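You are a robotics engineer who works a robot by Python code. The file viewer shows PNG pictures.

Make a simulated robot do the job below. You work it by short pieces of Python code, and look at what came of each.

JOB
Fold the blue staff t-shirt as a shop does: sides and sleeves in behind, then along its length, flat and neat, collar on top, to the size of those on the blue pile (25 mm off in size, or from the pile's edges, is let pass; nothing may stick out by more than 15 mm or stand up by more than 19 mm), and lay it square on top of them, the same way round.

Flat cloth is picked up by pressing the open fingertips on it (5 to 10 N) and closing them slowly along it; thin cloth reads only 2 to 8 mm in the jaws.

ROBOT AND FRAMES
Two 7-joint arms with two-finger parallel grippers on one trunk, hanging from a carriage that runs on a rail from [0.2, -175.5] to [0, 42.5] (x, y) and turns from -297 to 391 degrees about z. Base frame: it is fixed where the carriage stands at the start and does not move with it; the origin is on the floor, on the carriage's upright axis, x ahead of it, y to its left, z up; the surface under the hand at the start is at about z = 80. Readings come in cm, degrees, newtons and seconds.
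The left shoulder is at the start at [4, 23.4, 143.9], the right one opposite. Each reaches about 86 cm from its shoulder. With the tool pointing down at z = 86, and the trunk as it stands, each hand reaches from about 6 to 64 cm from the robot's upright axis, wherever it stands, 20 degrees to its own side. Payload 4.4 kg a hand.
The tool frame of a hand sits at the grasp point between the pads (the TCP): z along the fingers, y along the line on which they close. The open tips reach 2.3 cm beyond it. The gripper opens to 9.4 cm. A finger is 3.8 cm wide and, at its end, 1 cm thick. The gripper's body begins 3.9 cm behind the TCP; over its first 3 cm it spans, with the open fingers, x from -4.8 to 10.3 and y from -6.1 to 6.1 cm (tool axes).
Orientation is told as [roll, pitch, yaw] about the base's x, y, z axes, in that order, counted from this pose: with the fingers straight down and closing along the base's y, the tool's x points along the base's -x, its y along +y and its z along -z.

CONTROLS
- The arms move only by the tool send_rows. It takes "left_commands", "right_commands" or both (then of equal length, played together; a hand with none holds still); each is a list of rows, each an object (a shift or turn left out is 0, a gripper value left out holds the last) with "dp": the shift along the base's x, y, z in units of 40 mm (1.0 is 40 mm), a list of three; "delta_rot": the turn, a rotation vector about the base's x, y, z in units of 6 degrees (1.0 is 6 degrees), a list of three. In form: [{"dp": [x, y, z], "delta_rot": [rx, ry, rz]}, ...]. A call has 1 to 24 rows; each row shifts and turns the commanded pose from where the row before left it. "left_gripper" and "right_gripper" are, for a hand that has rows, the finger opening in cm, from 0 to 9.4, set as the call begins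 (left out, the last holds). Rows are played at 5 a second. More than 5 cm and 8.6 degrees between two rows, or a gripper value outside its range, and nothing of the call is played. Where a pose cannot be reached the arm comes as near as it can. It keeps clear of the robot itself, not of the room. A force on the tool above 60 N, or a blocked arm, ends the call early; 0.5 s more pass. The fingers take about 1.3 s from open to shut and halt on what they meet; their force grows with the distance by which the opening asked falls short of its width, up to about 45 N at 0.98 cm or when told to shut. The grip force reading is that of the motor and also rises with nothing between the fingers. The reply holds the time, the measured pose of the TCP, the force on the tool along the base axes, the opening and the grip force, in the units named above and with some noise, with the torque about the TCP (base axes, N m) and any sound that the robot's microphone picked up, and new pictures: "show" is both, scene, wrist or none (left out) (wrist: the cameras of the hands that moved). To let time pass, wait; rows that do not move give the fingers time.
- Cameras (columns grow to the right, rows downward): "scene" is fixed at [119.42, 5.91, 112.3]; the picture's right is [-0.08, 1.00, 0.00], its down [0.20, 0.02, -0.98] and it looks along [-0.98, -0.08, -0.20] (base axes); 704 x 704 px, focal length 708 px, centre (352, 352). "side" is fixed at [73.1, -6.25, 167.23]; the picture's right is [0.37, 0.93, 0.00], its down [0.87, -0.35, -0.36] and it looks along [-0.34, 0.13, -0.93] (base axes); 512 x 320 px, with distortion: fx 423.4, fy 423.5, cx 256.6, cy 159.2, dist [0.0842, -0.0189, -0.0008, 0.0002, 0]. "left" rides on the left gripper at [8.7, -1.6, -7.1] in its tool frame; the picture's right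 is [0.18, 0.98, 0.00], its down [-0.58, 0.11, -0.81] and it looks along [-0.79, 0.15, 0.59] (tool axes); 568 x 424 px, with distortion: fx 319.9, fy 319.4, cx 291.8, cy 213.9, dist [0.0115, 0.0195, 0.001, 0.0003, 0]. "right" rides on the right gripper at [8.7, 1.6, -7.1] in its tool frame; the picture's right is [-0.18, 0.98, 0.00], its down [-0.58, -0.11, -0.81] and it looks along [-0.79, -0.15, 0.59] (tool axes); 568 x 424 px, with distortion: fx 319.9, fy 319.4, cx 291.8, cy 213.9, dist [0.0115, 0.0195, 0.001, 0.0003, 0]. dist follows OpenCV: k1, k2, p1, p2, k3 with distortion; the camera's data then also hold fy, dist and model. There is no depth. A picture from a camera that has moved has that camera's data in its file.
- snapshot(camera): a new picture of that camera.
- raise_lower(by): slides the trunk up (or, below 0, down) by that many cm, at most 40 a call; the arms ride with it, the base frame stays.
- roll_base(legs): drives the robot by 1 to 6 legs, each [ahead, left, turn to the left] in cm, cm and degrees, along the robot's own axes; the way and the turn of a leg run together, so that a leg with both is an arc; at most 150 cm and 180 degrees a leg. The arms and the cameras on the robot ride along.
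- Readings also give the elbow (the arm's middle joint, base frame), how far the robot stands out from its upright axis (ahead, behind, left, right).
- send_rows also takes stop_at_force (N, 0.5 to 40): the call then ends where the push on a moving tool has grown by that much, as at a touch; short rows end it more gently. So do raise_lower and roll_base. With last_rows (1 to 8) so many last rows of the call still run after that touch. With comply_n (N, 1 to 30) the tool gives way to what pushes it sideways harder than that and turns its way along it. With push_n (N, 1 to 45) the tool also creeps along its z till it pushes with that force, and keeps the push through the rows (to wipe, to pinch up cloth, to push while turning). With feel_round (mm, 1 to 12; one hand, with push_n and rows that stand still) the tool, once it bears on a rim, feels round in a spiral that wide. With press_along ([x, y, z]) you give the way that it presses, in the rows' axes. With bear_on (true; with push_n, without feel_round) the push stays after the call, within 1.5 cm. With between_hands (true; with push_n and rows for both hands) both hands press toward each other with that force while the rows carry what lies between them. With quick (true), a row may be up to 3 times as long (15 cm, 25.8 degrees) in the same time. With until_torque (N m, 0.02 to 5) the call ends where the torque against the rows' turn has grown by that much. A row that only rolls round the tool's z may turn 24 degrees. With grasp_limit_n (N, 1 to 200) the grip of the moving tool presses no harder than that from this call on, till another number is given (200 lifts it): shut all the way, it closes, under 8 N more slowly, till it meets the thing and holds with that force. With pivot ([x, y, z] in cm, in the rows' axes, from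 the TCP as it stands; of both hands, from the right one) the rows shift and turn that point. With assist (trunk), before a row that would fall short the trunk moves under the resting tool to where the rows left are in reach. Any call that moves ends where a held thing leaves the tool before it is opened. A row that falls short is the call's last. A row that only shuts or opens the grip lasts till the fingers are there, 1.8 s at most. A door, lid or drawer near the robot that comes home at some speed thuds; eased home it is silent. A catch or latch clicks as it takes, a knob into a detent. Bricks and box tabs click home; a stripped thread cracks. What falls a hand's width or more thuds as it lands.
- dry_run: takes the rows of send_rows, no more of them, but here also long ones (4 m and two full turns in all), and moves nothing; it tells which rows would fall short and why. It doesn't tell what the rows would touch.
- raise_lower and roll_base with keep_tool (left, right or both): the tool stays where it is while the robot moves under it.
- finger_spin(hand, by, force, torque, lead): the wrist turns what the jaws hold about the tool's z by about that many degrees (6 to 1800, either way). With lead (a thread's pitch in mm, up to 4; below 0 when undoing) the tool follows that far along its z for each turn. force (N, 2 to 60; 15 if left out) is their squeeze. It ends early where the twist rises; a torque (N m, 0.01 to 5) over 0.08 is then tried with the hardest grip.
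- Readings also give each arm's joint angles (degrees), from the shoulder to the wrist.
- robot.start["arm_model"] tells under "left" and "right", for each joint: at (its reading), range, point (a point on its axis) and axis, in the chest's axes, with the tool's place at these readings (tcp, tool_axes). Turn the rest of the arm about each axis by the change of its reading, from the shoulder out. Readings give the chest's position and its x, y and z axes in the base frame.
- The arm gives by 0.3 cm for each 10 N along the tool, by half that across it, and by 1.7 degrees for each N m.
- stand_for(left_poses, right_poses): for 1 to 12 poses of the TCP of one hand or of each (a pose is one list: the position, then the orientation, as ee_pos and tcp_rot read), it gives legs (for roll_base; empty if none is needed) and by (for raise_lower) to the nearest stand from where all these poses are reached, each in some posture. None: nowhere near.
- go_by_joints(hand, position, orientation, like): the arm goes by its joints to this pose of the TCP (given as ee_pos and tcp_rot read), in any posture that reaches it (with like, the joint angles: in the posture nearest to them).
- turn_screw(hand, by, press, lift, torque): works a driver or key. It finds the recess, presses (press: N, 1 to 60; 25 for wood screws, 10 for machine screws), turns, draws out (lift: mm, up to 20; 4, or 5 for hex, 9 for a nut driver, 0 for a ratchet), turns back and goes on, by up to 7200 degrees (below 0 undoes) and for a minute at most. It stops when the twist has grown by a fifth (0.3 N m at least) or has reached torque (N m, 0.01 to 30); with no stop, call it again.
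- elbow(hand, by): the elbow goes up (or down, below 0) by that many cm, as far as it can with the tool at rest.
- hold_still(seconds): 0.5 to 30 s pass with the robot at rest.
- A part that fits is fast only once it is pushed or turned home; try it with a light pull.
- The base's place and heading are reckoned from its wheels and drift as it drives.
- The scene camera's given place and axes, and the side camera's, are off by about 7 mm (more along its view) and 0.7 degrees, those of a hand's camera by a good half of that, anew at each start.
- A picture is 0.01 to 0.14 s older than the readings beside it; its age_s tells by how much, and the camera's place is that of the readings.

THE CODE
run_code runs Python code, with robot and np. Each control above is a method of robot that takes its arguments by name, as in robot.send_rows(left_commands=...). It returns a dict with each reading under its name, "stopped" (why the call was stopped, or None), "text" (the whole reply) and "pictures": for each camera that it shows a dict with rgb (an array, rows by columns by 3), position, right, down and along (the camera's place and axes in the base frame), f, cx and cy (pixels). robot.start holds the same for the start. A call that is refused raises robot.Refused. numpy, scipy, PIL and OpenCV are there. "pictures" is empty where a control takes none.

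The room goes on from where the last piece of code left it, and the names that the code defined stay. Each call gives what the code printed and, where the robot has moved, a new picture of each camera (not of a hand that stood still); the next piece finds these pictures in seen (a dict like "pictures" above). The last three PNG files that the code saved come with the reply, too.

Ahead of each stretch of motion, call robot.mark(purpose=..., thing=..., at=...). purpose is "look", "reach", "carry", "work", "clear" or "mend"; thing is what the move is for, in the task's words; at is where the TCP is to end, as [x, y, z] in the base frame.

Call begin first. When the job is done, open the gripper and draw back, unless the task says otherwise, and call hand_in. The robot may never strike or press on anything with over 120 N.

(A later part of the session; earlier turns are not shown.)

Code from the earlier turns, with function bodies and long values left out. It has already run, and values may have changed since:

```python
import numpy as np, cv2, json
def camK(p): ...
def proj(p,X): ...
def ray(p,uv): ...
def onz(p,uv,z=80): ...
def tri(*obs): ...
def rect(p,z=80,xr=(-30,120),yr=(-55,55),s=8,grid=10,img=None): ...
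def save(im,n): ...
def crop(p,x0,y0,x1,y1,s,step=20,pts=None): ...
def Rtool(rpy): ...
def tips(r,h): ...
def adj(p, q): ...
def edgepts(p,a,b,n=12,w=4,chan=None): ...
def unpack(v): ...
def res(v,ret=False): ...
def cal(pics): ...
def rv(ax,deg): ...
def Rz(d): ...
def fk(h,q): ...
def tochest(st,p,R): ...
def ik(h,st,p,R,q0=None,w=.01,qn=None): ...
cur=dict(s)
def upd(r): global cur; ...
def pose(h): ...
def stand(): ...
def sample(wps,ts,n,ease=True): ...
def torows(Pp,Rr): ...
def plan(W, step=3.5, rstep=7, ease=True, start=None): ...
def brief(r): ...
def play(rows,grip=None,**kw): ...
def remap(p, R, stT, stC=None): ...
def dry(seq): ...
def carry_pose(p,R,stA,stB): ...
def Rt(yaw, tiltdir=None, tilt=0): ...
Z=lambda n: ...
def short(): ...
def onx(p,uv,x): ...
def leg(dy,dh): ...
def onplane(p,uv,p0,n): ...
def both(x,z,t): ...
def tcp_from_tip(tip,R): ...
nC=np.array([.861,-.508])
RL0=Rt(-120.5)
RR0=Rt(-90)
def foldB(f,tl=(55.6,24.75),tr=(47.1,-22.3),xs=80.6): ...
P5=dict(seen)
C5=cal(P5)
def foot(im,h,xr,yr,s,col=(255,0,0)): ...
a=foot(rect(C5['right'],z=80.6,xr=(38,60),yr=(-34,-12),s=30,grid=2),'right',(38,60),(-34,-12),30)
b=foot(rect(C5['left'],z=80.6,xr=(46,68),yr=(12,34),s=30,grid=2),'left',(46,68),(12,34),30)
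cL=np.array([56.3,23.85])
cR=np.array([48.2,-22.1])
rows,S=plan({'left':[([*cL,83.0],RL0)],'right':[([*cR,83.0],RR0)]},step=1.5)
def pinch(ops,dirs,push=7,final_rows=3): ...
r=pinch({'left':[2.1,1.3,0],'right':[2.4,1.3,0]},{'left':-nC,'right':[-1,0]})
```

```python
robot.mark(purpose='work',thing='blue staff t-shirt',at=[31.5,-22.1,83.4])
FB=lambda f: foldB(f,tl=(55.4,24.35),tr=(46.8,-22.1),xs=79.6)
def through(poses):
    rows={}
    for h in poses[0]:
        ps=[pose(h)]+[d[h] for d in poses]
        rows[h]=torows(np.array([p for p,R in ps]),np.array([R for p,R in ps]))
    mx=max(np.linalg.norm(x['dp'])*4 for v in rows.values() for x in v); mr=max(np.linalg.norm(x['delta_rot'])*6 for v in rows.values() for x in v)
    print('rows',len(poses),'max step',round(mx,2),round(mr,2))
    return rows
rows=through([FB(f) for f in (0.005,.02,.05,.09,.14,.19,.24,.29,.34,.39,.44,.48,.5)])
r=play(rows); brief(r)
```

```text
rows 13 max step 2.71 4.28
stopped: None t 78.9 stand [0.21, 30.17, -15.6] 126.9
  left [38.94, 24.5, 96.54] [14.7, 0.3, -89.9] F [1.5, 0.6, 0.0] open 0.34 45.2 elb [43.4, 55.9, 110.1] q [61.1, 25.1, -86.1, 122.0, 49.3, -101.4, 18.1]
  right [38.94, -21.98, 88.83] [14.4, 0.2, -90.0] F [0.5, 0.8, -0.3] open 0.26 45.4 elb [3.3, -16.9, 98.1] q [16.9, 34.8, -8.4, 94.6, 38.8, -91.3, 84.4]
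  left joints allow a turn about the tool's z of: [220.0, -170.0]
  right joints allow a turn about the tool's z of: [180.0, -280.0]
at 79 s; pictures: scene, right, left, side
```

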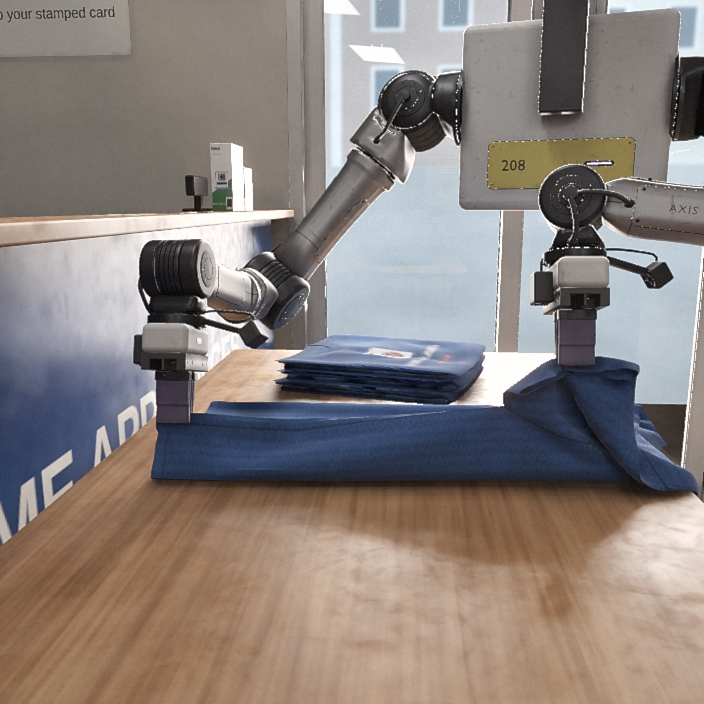

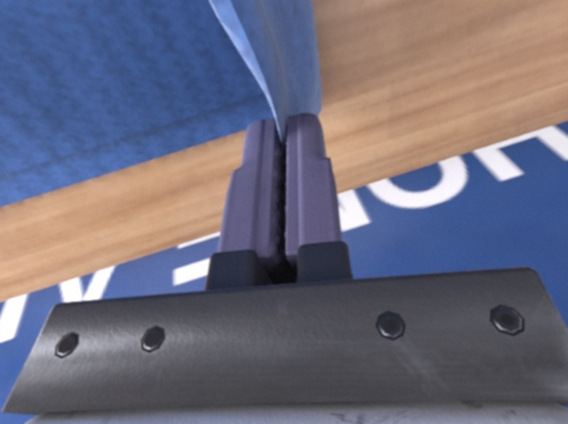

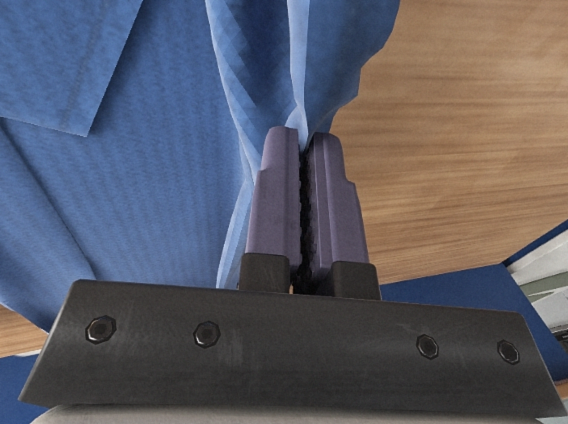

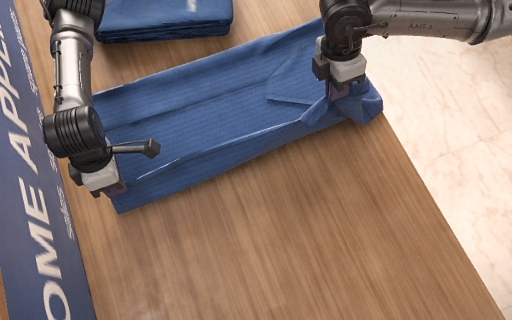

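```python
def FB2(f):
    d=FB(f); p,R=d['left']; d['left']=(p+[0,0,1.8*np.sin(np.pi*(f-.5)*2)],R); return d
r=play(through([FB2(f) for f in (.52,.56,.61,.66,.71,.75)])); brief(r)
el=cur['right_elbow']
if el[2]>95 and el[1]>-22:
    r=play(through([FB2(f) for f in (.79,.83,.87,.91,.94,.97)])); brief(r)
```

```text
rows 6 max step 2.52 4.28
stopped: None t 80.9 stand [0.21, 30.17, -15.6] 127.01
  left [28.47, 24.13, 94.34] [30.1, 0.0, -74.9] F [1.4, 2.4, 0.4] open 0.34 45.1 elb [44.1, 44.4, 112.7] q [69.3, 7.7, -111.1, 128.0, 46.6, -112.7, 64.3]
  right [34.05, -22.17, 87.29] [30.1, -0.2, -90.0] F [1.4, -0.4, -1.4] open 0.26 44.9 elb [-5.8, -15.5, 96.8] q [-0.4, 36.0, 1.8, 104.6, 41.2, -72.6, 81.4]
  left joints allow a turn about the tool's z of: [260.0, -110.0]
  right joints allow a turn about the tool's z of: [150.0, -290.0]
rows 6 max step 2.14 3.46
stopped: None t 82.6 stand [0.21, 30.17, -15.6] 126.82
  left [22.96, 23.63, 84.94] [42.1, 0.0, -61.3] F [0.5, 1.1, 1.6] open 0.34 44.6 elb [38.8, 34.7, 109.5] q [64.9, -9.4, -129.2, 111.3, 52.7, -112.8, 90.7]
  right [31.24, -22.08, 83.62] [42.2, 0.1, -89.9] F [-0.8, 0.1, -2.0] open 0.26 45.3 elb [-10.9, -12.4, 95.5] q [-10.8, 32.6, 7.3, 104.0, 45.4, -54.2, 72.3]
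  left joints allow a turn about the tool's z of: [270.0, -80.0]
  right joints allow a turn about the tool's z of: [150.0, -360.0]
at 83 s; pictures: scene, right, left, side
```

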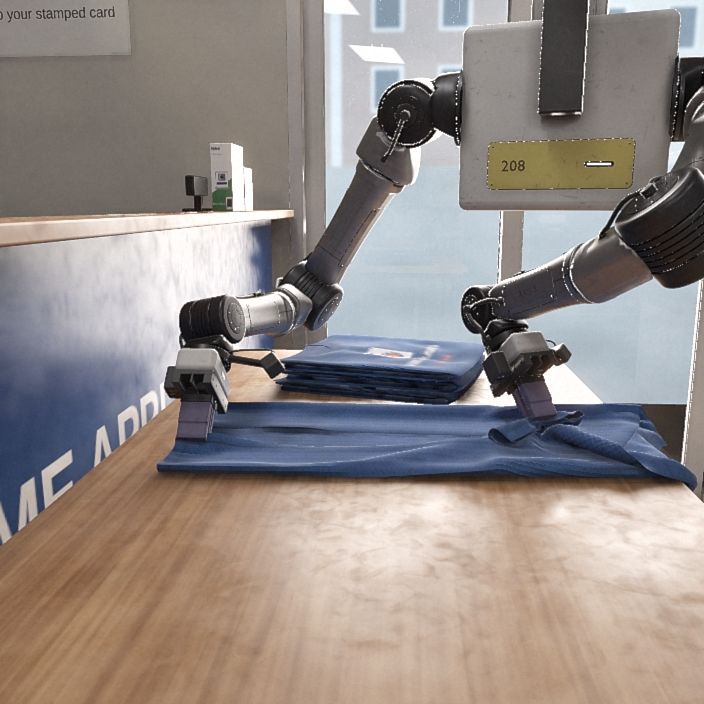

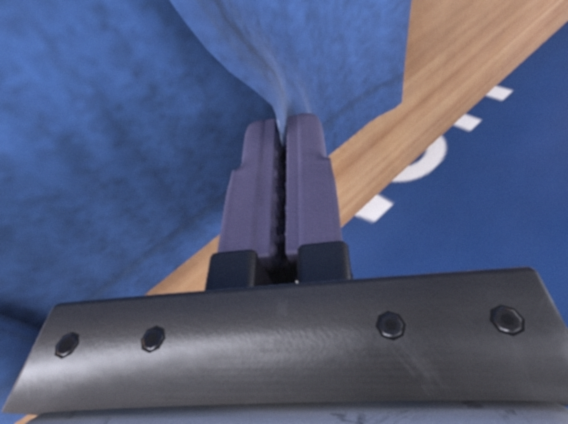

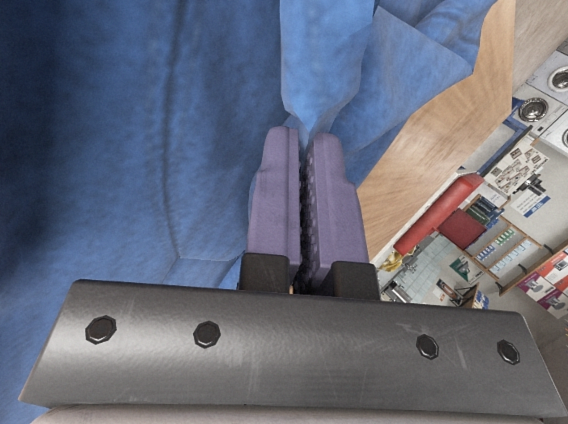

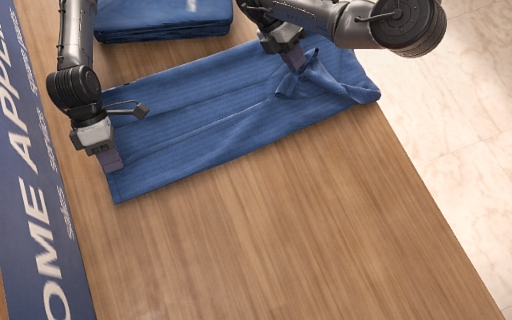

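```python
P6=dict(seen);C6=cal(P6)
save(rect(C6['side'],z=81.0,xr=(5,50),yr=(-32,48),s=17,grid=5),'a.png')
save(crop(P6['scene'],460,385,704,500,6),'b.png')
save(crop(P6['side'],255,20,395,130,9),'c.png')
```

```text
at 83 s; pictures: a.png, b.png, c.png
```

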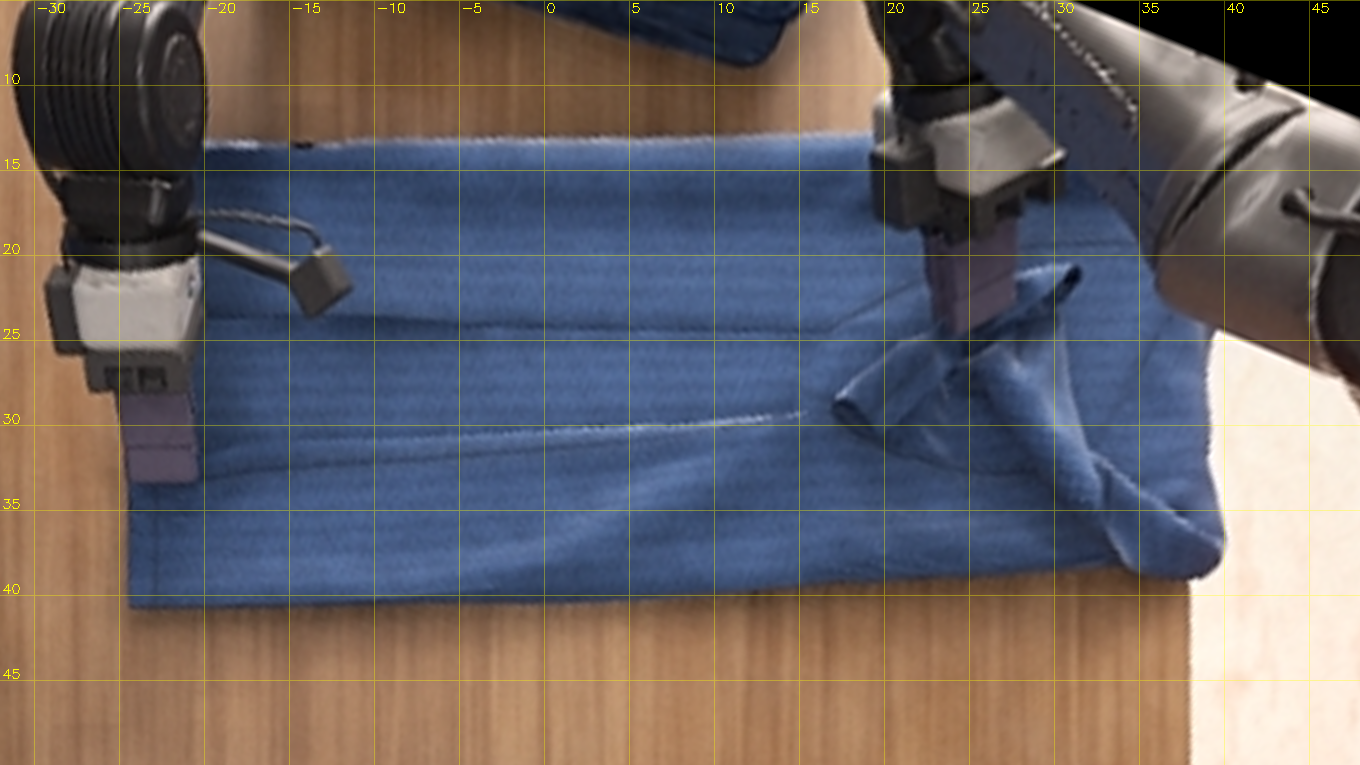

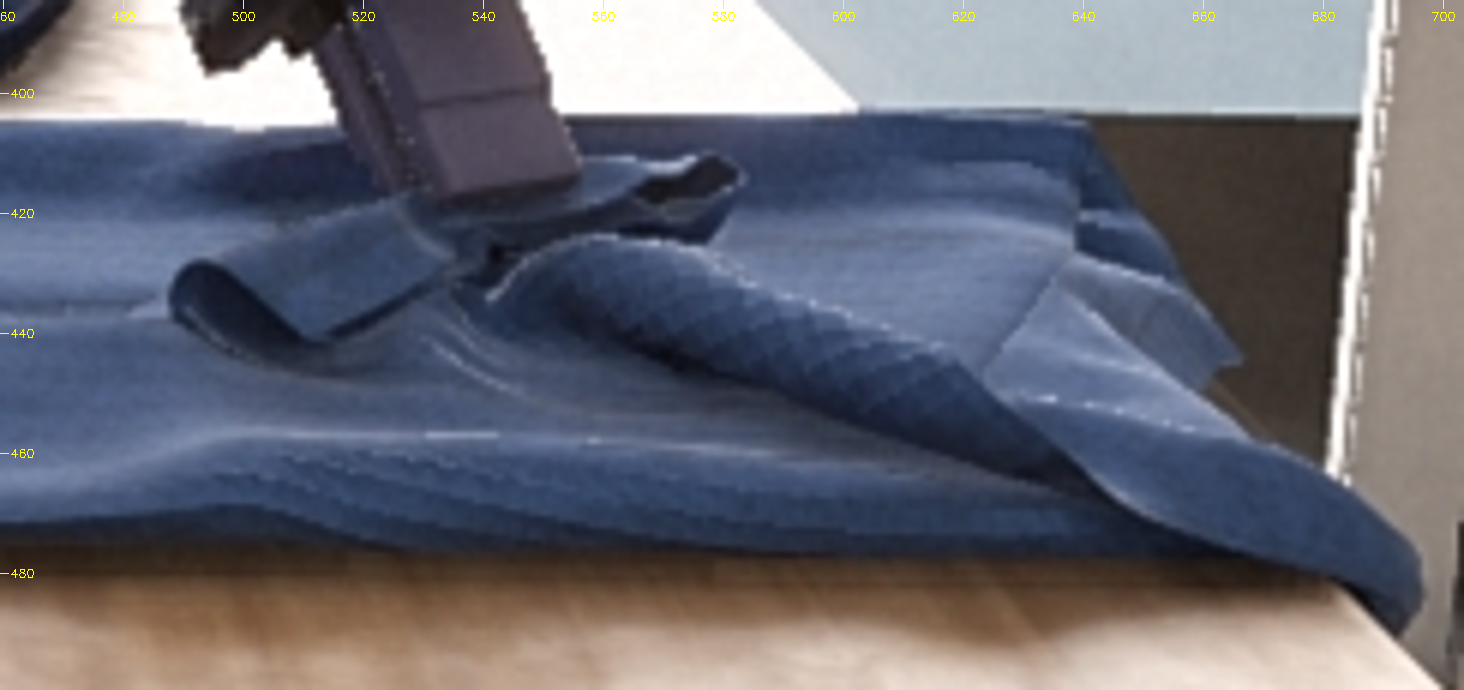

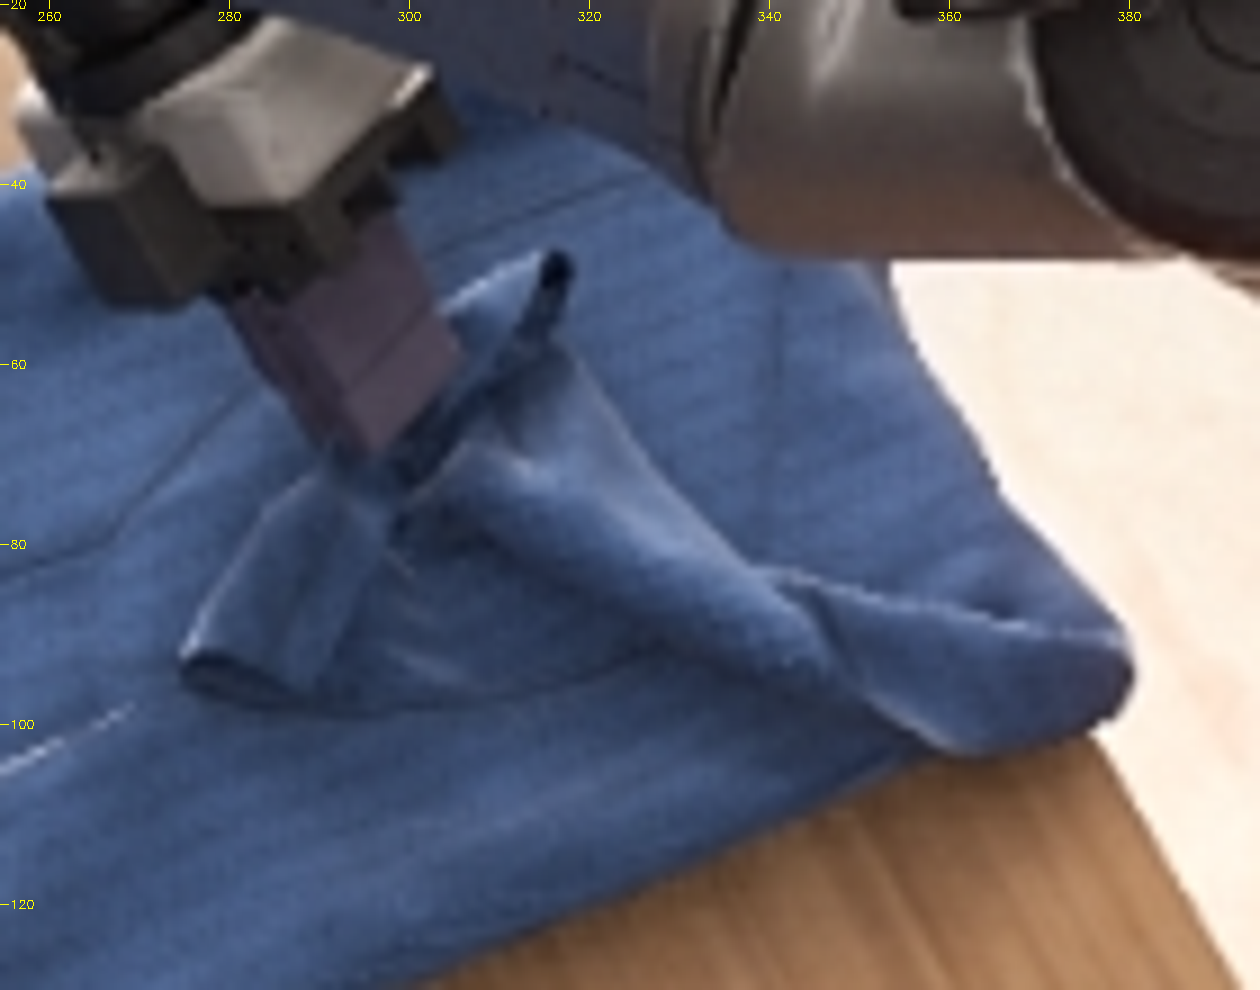

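```python
pl,Rl=pose('left');pr,Rr=pose('right')
rows,S=plan({'left':[([23.2,23.9,84.2],Rl)],'right':[([30.0,-22.1,83.3],Rr)]},step=.7)
r=play(rows); short()
robot.mark(purpose='clear',thing='blue staff t-shirt',at=[20.,22.,96.])
r=upd(robot.send_rows(left_commands=Z(1),right_commands=Z(1),left_gripper=2.2,right_gripper=2.0)); short()
Wc={'left':[([20.6,22.5,85.6],Rt(-61,[.875,.485],36)),([19,22,90],Rt(-63,[.89,.45],22)),([20,22,96],Rt(-66,[.91,.41],8))],
    'right':[([28,-22.1,85.2],Rt(-90,[1,0],36)),([28,-22,90],Rt(-90,[1,0],22)),([30,-21,96],Rt(-90,[1,0],8))]}
rows,S=plan(Wc,step=2.3)
r=play(rows); brief(r)
P7=dict(seen)
```

```text
83.6 ('l', [23.18, 23.86, 84.17], [0.3, 0.0, 3.2], 0.34, 44.7) ('r', [30.04, -22.11, 83.32], [0.9, 0.7, -2.0], 0.26, 44.8)
84.5 ('l', [23.21, 23.85, 84.17], [0.4, 0.1, 3.0], 2.25, 0.0) ('r', [30.07, -22.13, 83.39], [1.3, 0.3, -0.8], 2.02, 0.1)
stopped: None t 86.4 stand [0.21, 30.17, -15.6] 126.86
  left [19.99, 22.02, 96.05] [7.8, -0.1, -65.8] F [0.1, -0.1, -0.9] open 2.25 0.0 elb [44.1, 40.5, 115.4] q [73.9, 2.1, -109.3, 131.3, 63.7, -94.2, 82.6]
  right [29.87, -20.97, 95.95] [8.0, -0.1, -90.3] F [-0.4, 0.7, -1.2] open 2.06 0.1 elb [-3.7, -22.2, 102.7] q [8.4, 48.9, -5.2, 114.2, 52.2, -101.8, 96.9]
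  left joints allow a turn about the tool's z of: [270.0, -100.0]
  right joints allow a turn about the tool's z of: [90.0, -280.0]
at 86 s; pictures: scene, right, left, side
```

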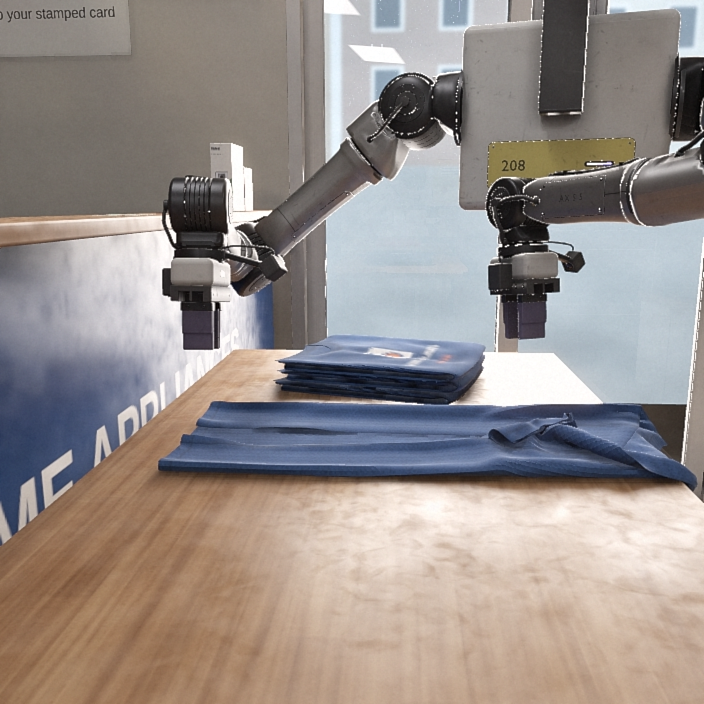

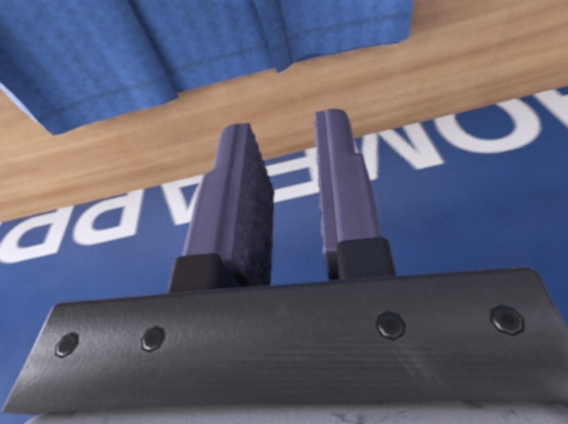

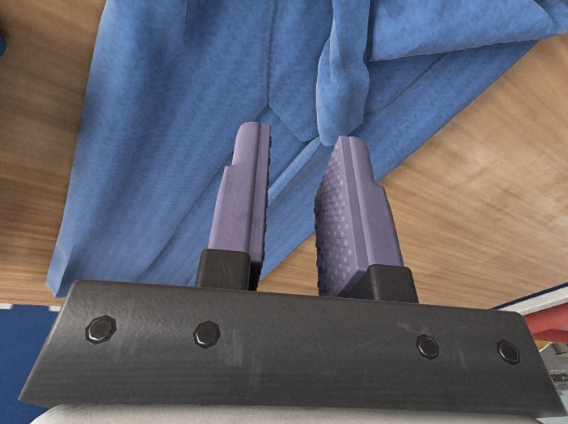

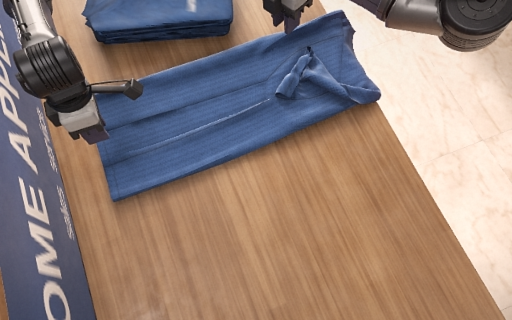

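```python
C7=cal(P7)
save(np.hstack([rect(C7['side'],z=81.5,xr=(10,44),yr=(10,44),s=20,grid=2),rect(C7['left'],z=81.5,xr=(10,44),yr=(10,44),s=20,grid=2)]),'a.png')
save(crop(P7['scene'],460,385,704,500,6),'b.png')
save(crop(P7['side'],255,5,395,115,9),'c.png')
```

```text
at 86 s; pictures: a.png, b.png, c.png
```

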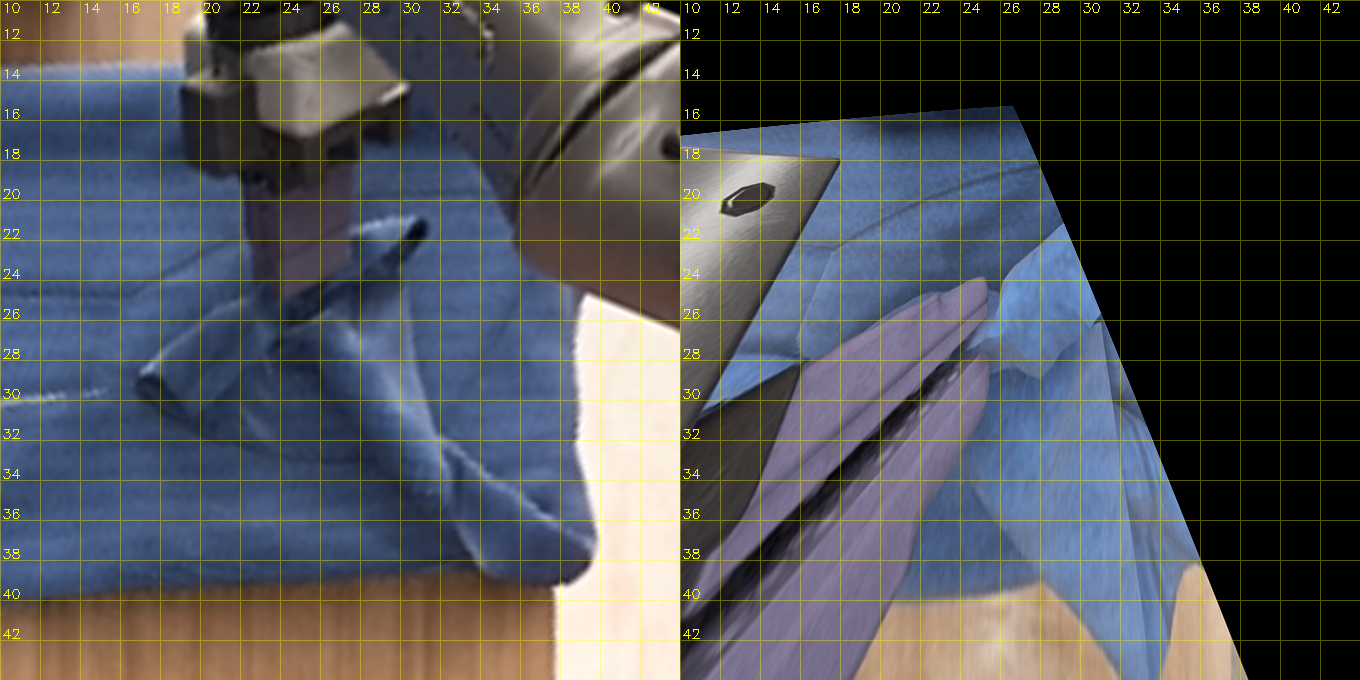

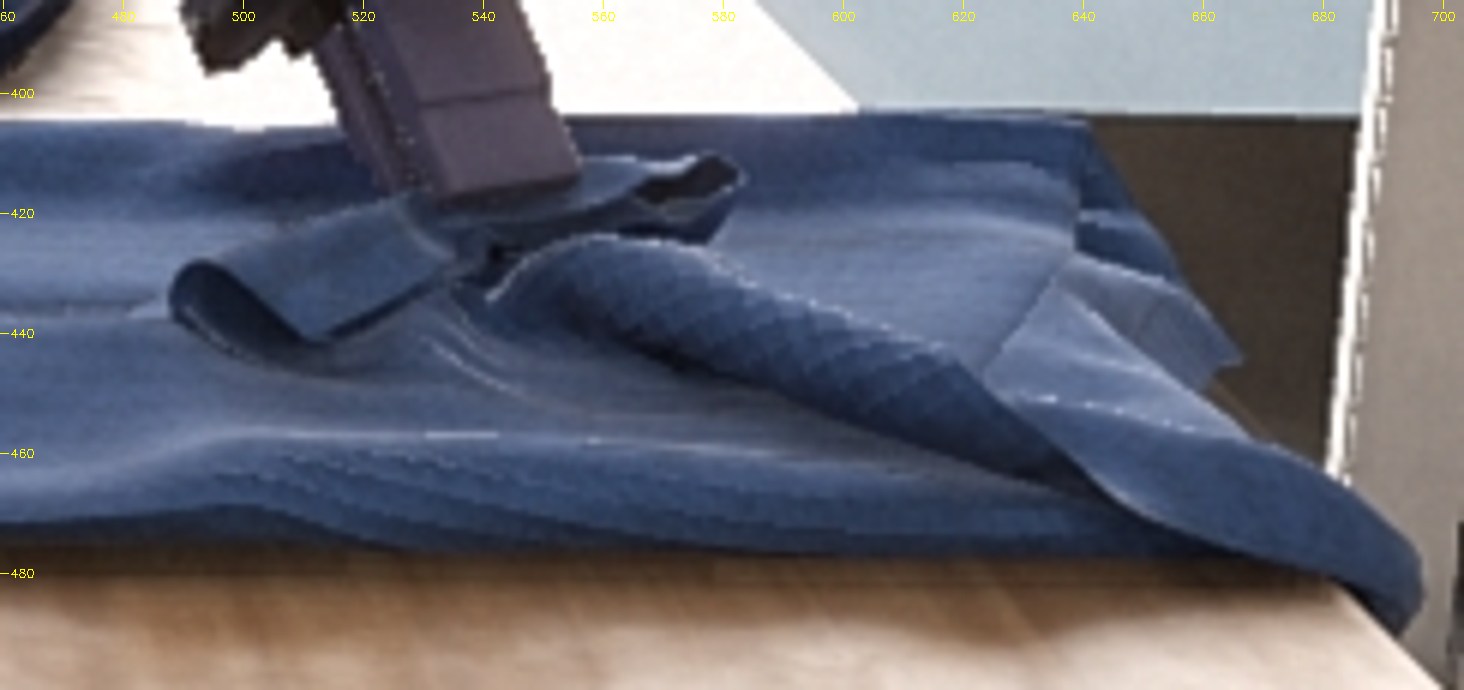

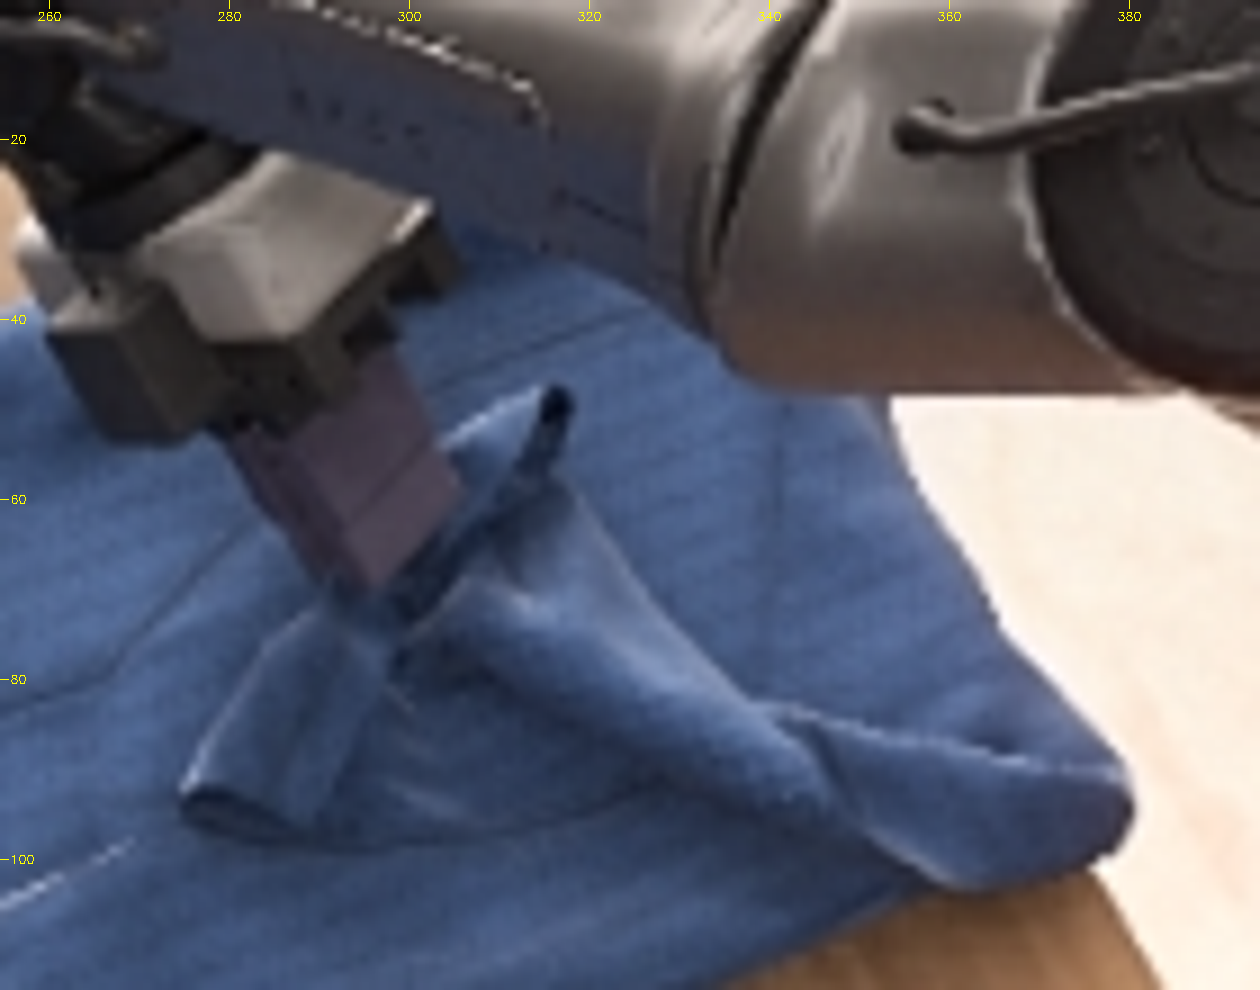

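```python
P7=dict(seen);C7=cal(P7)
save(np.hstack([rect(C7['side'],z=81.5,xr=(10,44),yr=(10,44),s=20,grid=2),rect(C7['left'],z=81.5,xr=(10,44),yr=(10,44),s=20,grid=2)]),'a.png')
save(crop(P7['scene'],460,385,704,500,6),'b.png')
save(crop(P7['side'],255,5,395,115,9),'c.png')
```

```text
at 86 s; pictures: a.png, b.png, c.png
```

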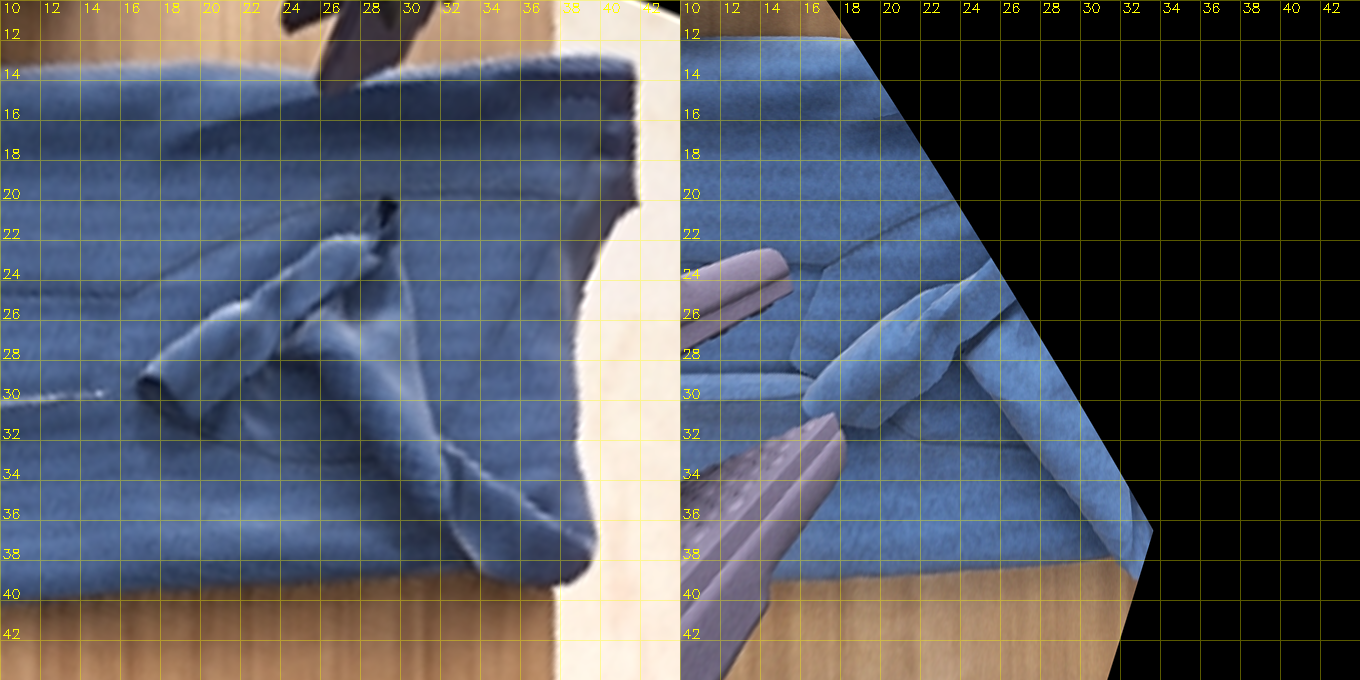

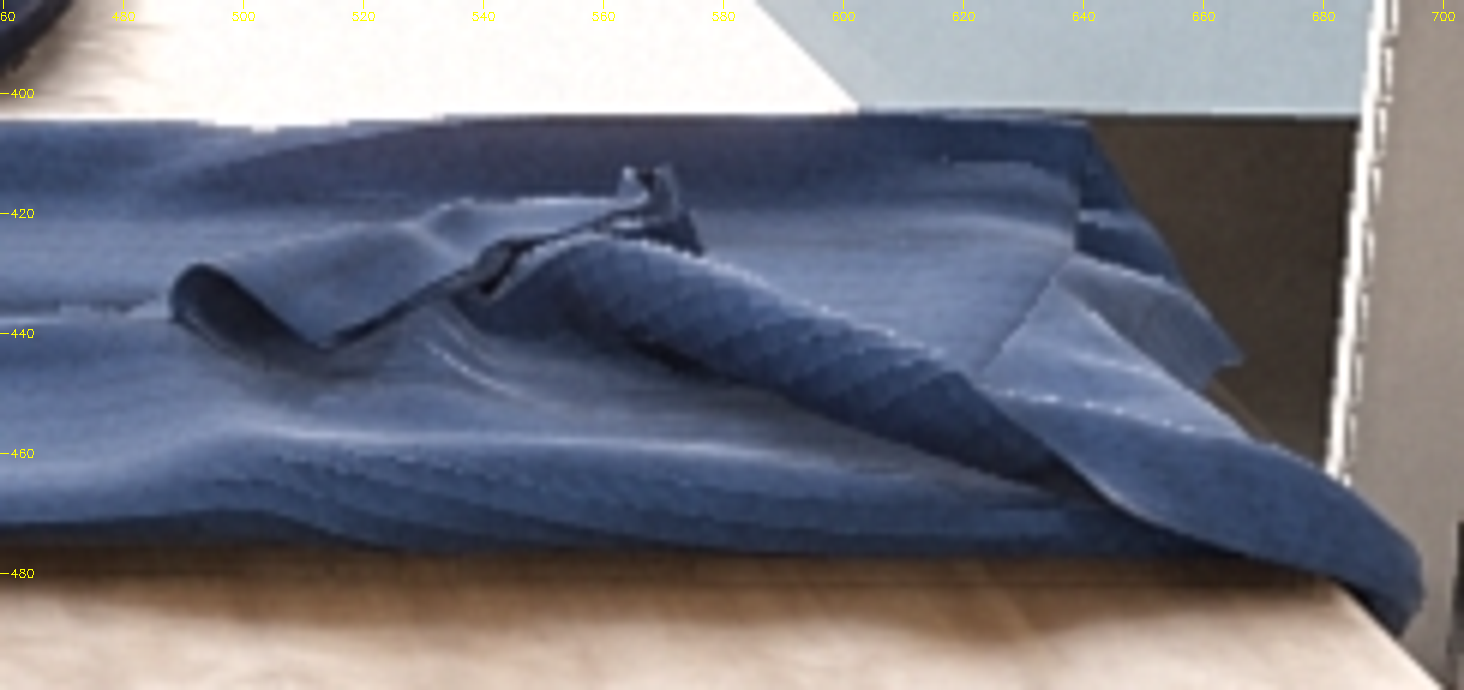

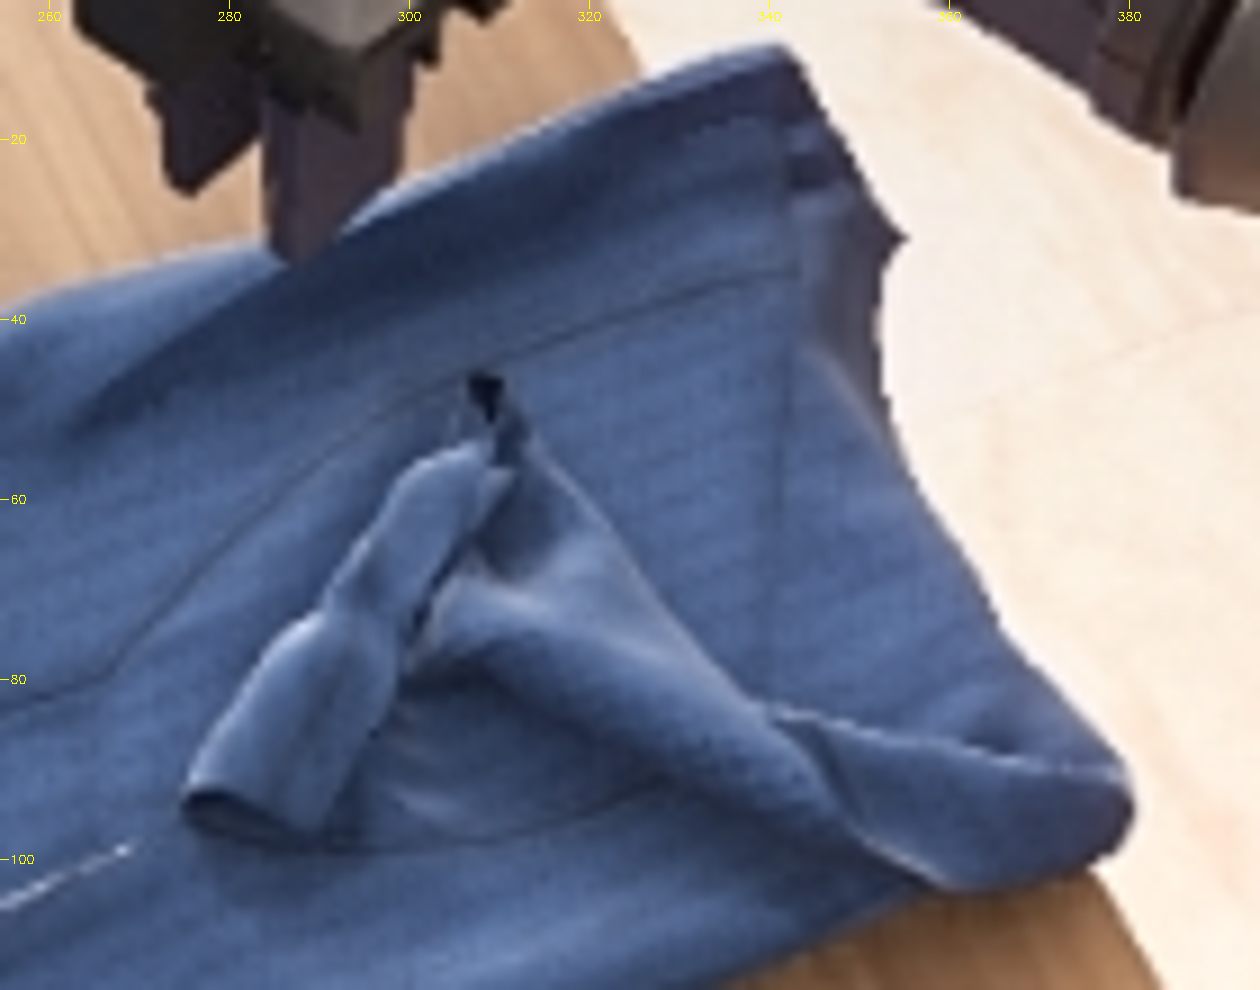

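```python
for nm,a,b in [('cuff low corner',(513,442.5),(289.5,96.5)),('cuff loop top',(492,428.5),(277.5,92.5)),('tip',(567,413),(308,47)),('shoulder pt',(637,461),(347,95)),('seam top',(619,447),(339,83)),
  ('edge near cuff',(541,434),(300,77.5)),('A shoulder pt',(639,426),(343,35)),('A corner',(641,405),(341,9.5)),('B corner',(696,481),(380,94)),('hem B',(159,463),(112,201)),('hem A',(211,401),(81,96.5))]:
    print(nm,*tri((C7['scene'],a),(C7['side'],b)))
print(tri((C7['left'],(325,146)),(C7['side'],(275,93))),tri((C7['left'],(372,60)),(C7['side'],(300,78))))
```

```text
cuff low corner [31.1  19.65 81.92] [array([ 0.1, -0. ]), array([-0.,  0.])]
cuff loop top [29.85 17.08 83.36] [array([ 0.2, -0. ]), array([-0.1,  0.1])]
tip [21.1  28.66 83.1 ] [array([ 0.1, -0. ]), array([-0.1,  0. ])]
shoulder pt [35.39 33.25 81.15] [array([-6.5,  1.4]), array([ 3.3, -1. ])]
seam top [32.11 32.3  81.84] [array([-3.8,  0.8]), array([ 2. , -0.7])]
edge near cuff [27.4  23.92 81.95] [array([ 0.2, -0. ]), array([-0.1,  0. ])]
A shoulder pt [19.82 39.07 80.95] [array([-0.8,  0.2]), array([ 0.4, -0.2])]
A corner [13.71 41.17 82.37] [array([-0.9,  0.2]), array([ 0.5, -0.2])]
B corner [37.39 40.35 79.73] [array([-0.2,  0. ]), array([ 0.1, -0. ])]
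hem B [ 39.87 -24.43  81.26] [array([-1.3,  0. ]), array([ 0.7, -0.5])]
hem A [ 13.79 -24.64  81.82] [array([ 1.5, -0.1]), array([-0.9,  0.5])]
(array([29.39, 16.74, 82.64]), [array([-0.1,  0.1]), array([0.1, 0. ])]) (array([27.59, 24.09, 81.91]), [array([-2.8,  1.4]), array([0.9, 0. ])])
at 86 s; pictures: none, as the robot has not moved
```

```python
sw=np.array([-.48,.88]);c0=np.array([34.0,26.7]);Rs=Rt(-61.4)
e_=c0+sw*14.5
robot.mark(purpose='mend',thing='sleeve of the blue staff t-shirt',at=[float(e_[0]),float(e_[1]),87.])
rows,S=plan({'left':[([31,25.5,90],Rs),([*c0,86],Rs),([*c0,83.45],Rs)]},step=2.5)
r=play(rows,grip={'left':4.5}); short()
rows,S=plan({'left':[([*(c0+sw*6),83.35],Rs),([*(c0+sw*11.5),83.1],Rs),([*(c0+sw*13.5),84],Rs),([*e_,90],Rs)]},step=1.2)
r=play(rows); brief(r)
```

```text
88.6 ('l', [33.96, 26.69, 83.39], [0.1, 1.0, 2.6], 4.54, 0.2) ('r', [29.94, -20.96, 95.98], [-0.8, 0.0, -1.4], 2.06, 0.1)
stopped: None t 92.4 stand [0.21, 30.17, -15.6] 126.93
  left [27.07, 39.48, 90.05] [0.2, 0.0, -61.1] F [-0.8, 0.5, -0.9] open 4.54 0.1 elb [42.8, 66.4, 115.8] q [71.1, 42.0, -120.7, 141.4, 46.1, -76.9, 63.4]
  right [29.95, -20.95, 95.96] [8.1, -0.1, -90.3] F [-0.6, 2.0, -1.6] open 2.06 0.0 elb [-3.7, -22.2, 102.8] q [8.4, 48.8, -5.2, 114.1, 52.2, -101.7, 96.9]
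  left joints allow a turn about the tool's z of: [250.0, -150.0]
at 92 s; pictures: scene, left, side
```

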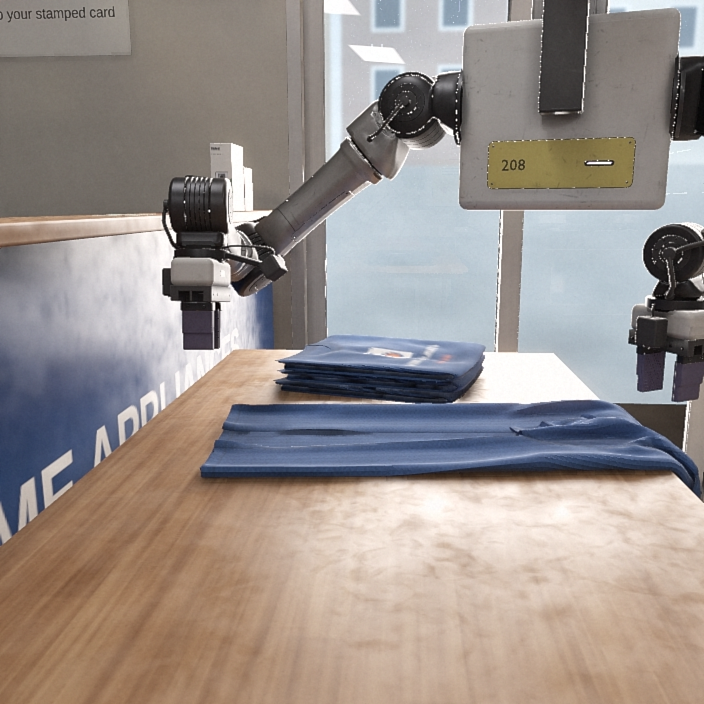

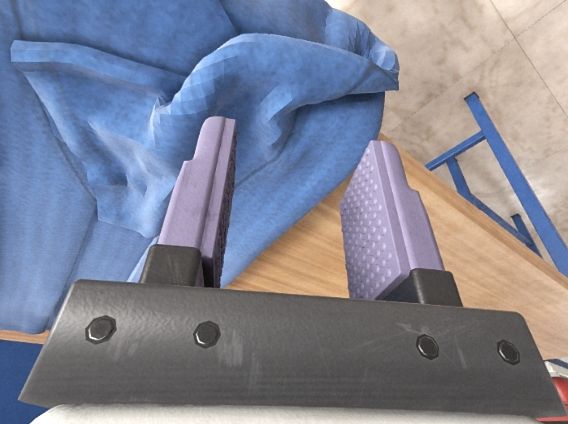

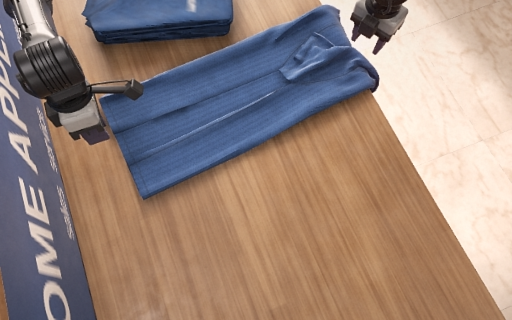

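```python
P8=dict(seen);C8=cal(P8)
save(rect(C8['side'],z=81.0,xr=(0,50),yr=(-32,48),s=17,grid=5),'a.png')
save(crop(P8['scene'],460,385,704,500,6),'b.png')
save(np.hstack([crop(P8['side'],260,0,390,110,6),rect(C8['left'],z=81.5,xr=(14,44),yr=(16,46),s=22,grid=2)]),'c.png')
```

```text
at 92 s; pictures: a.png, b.png, c.png
```

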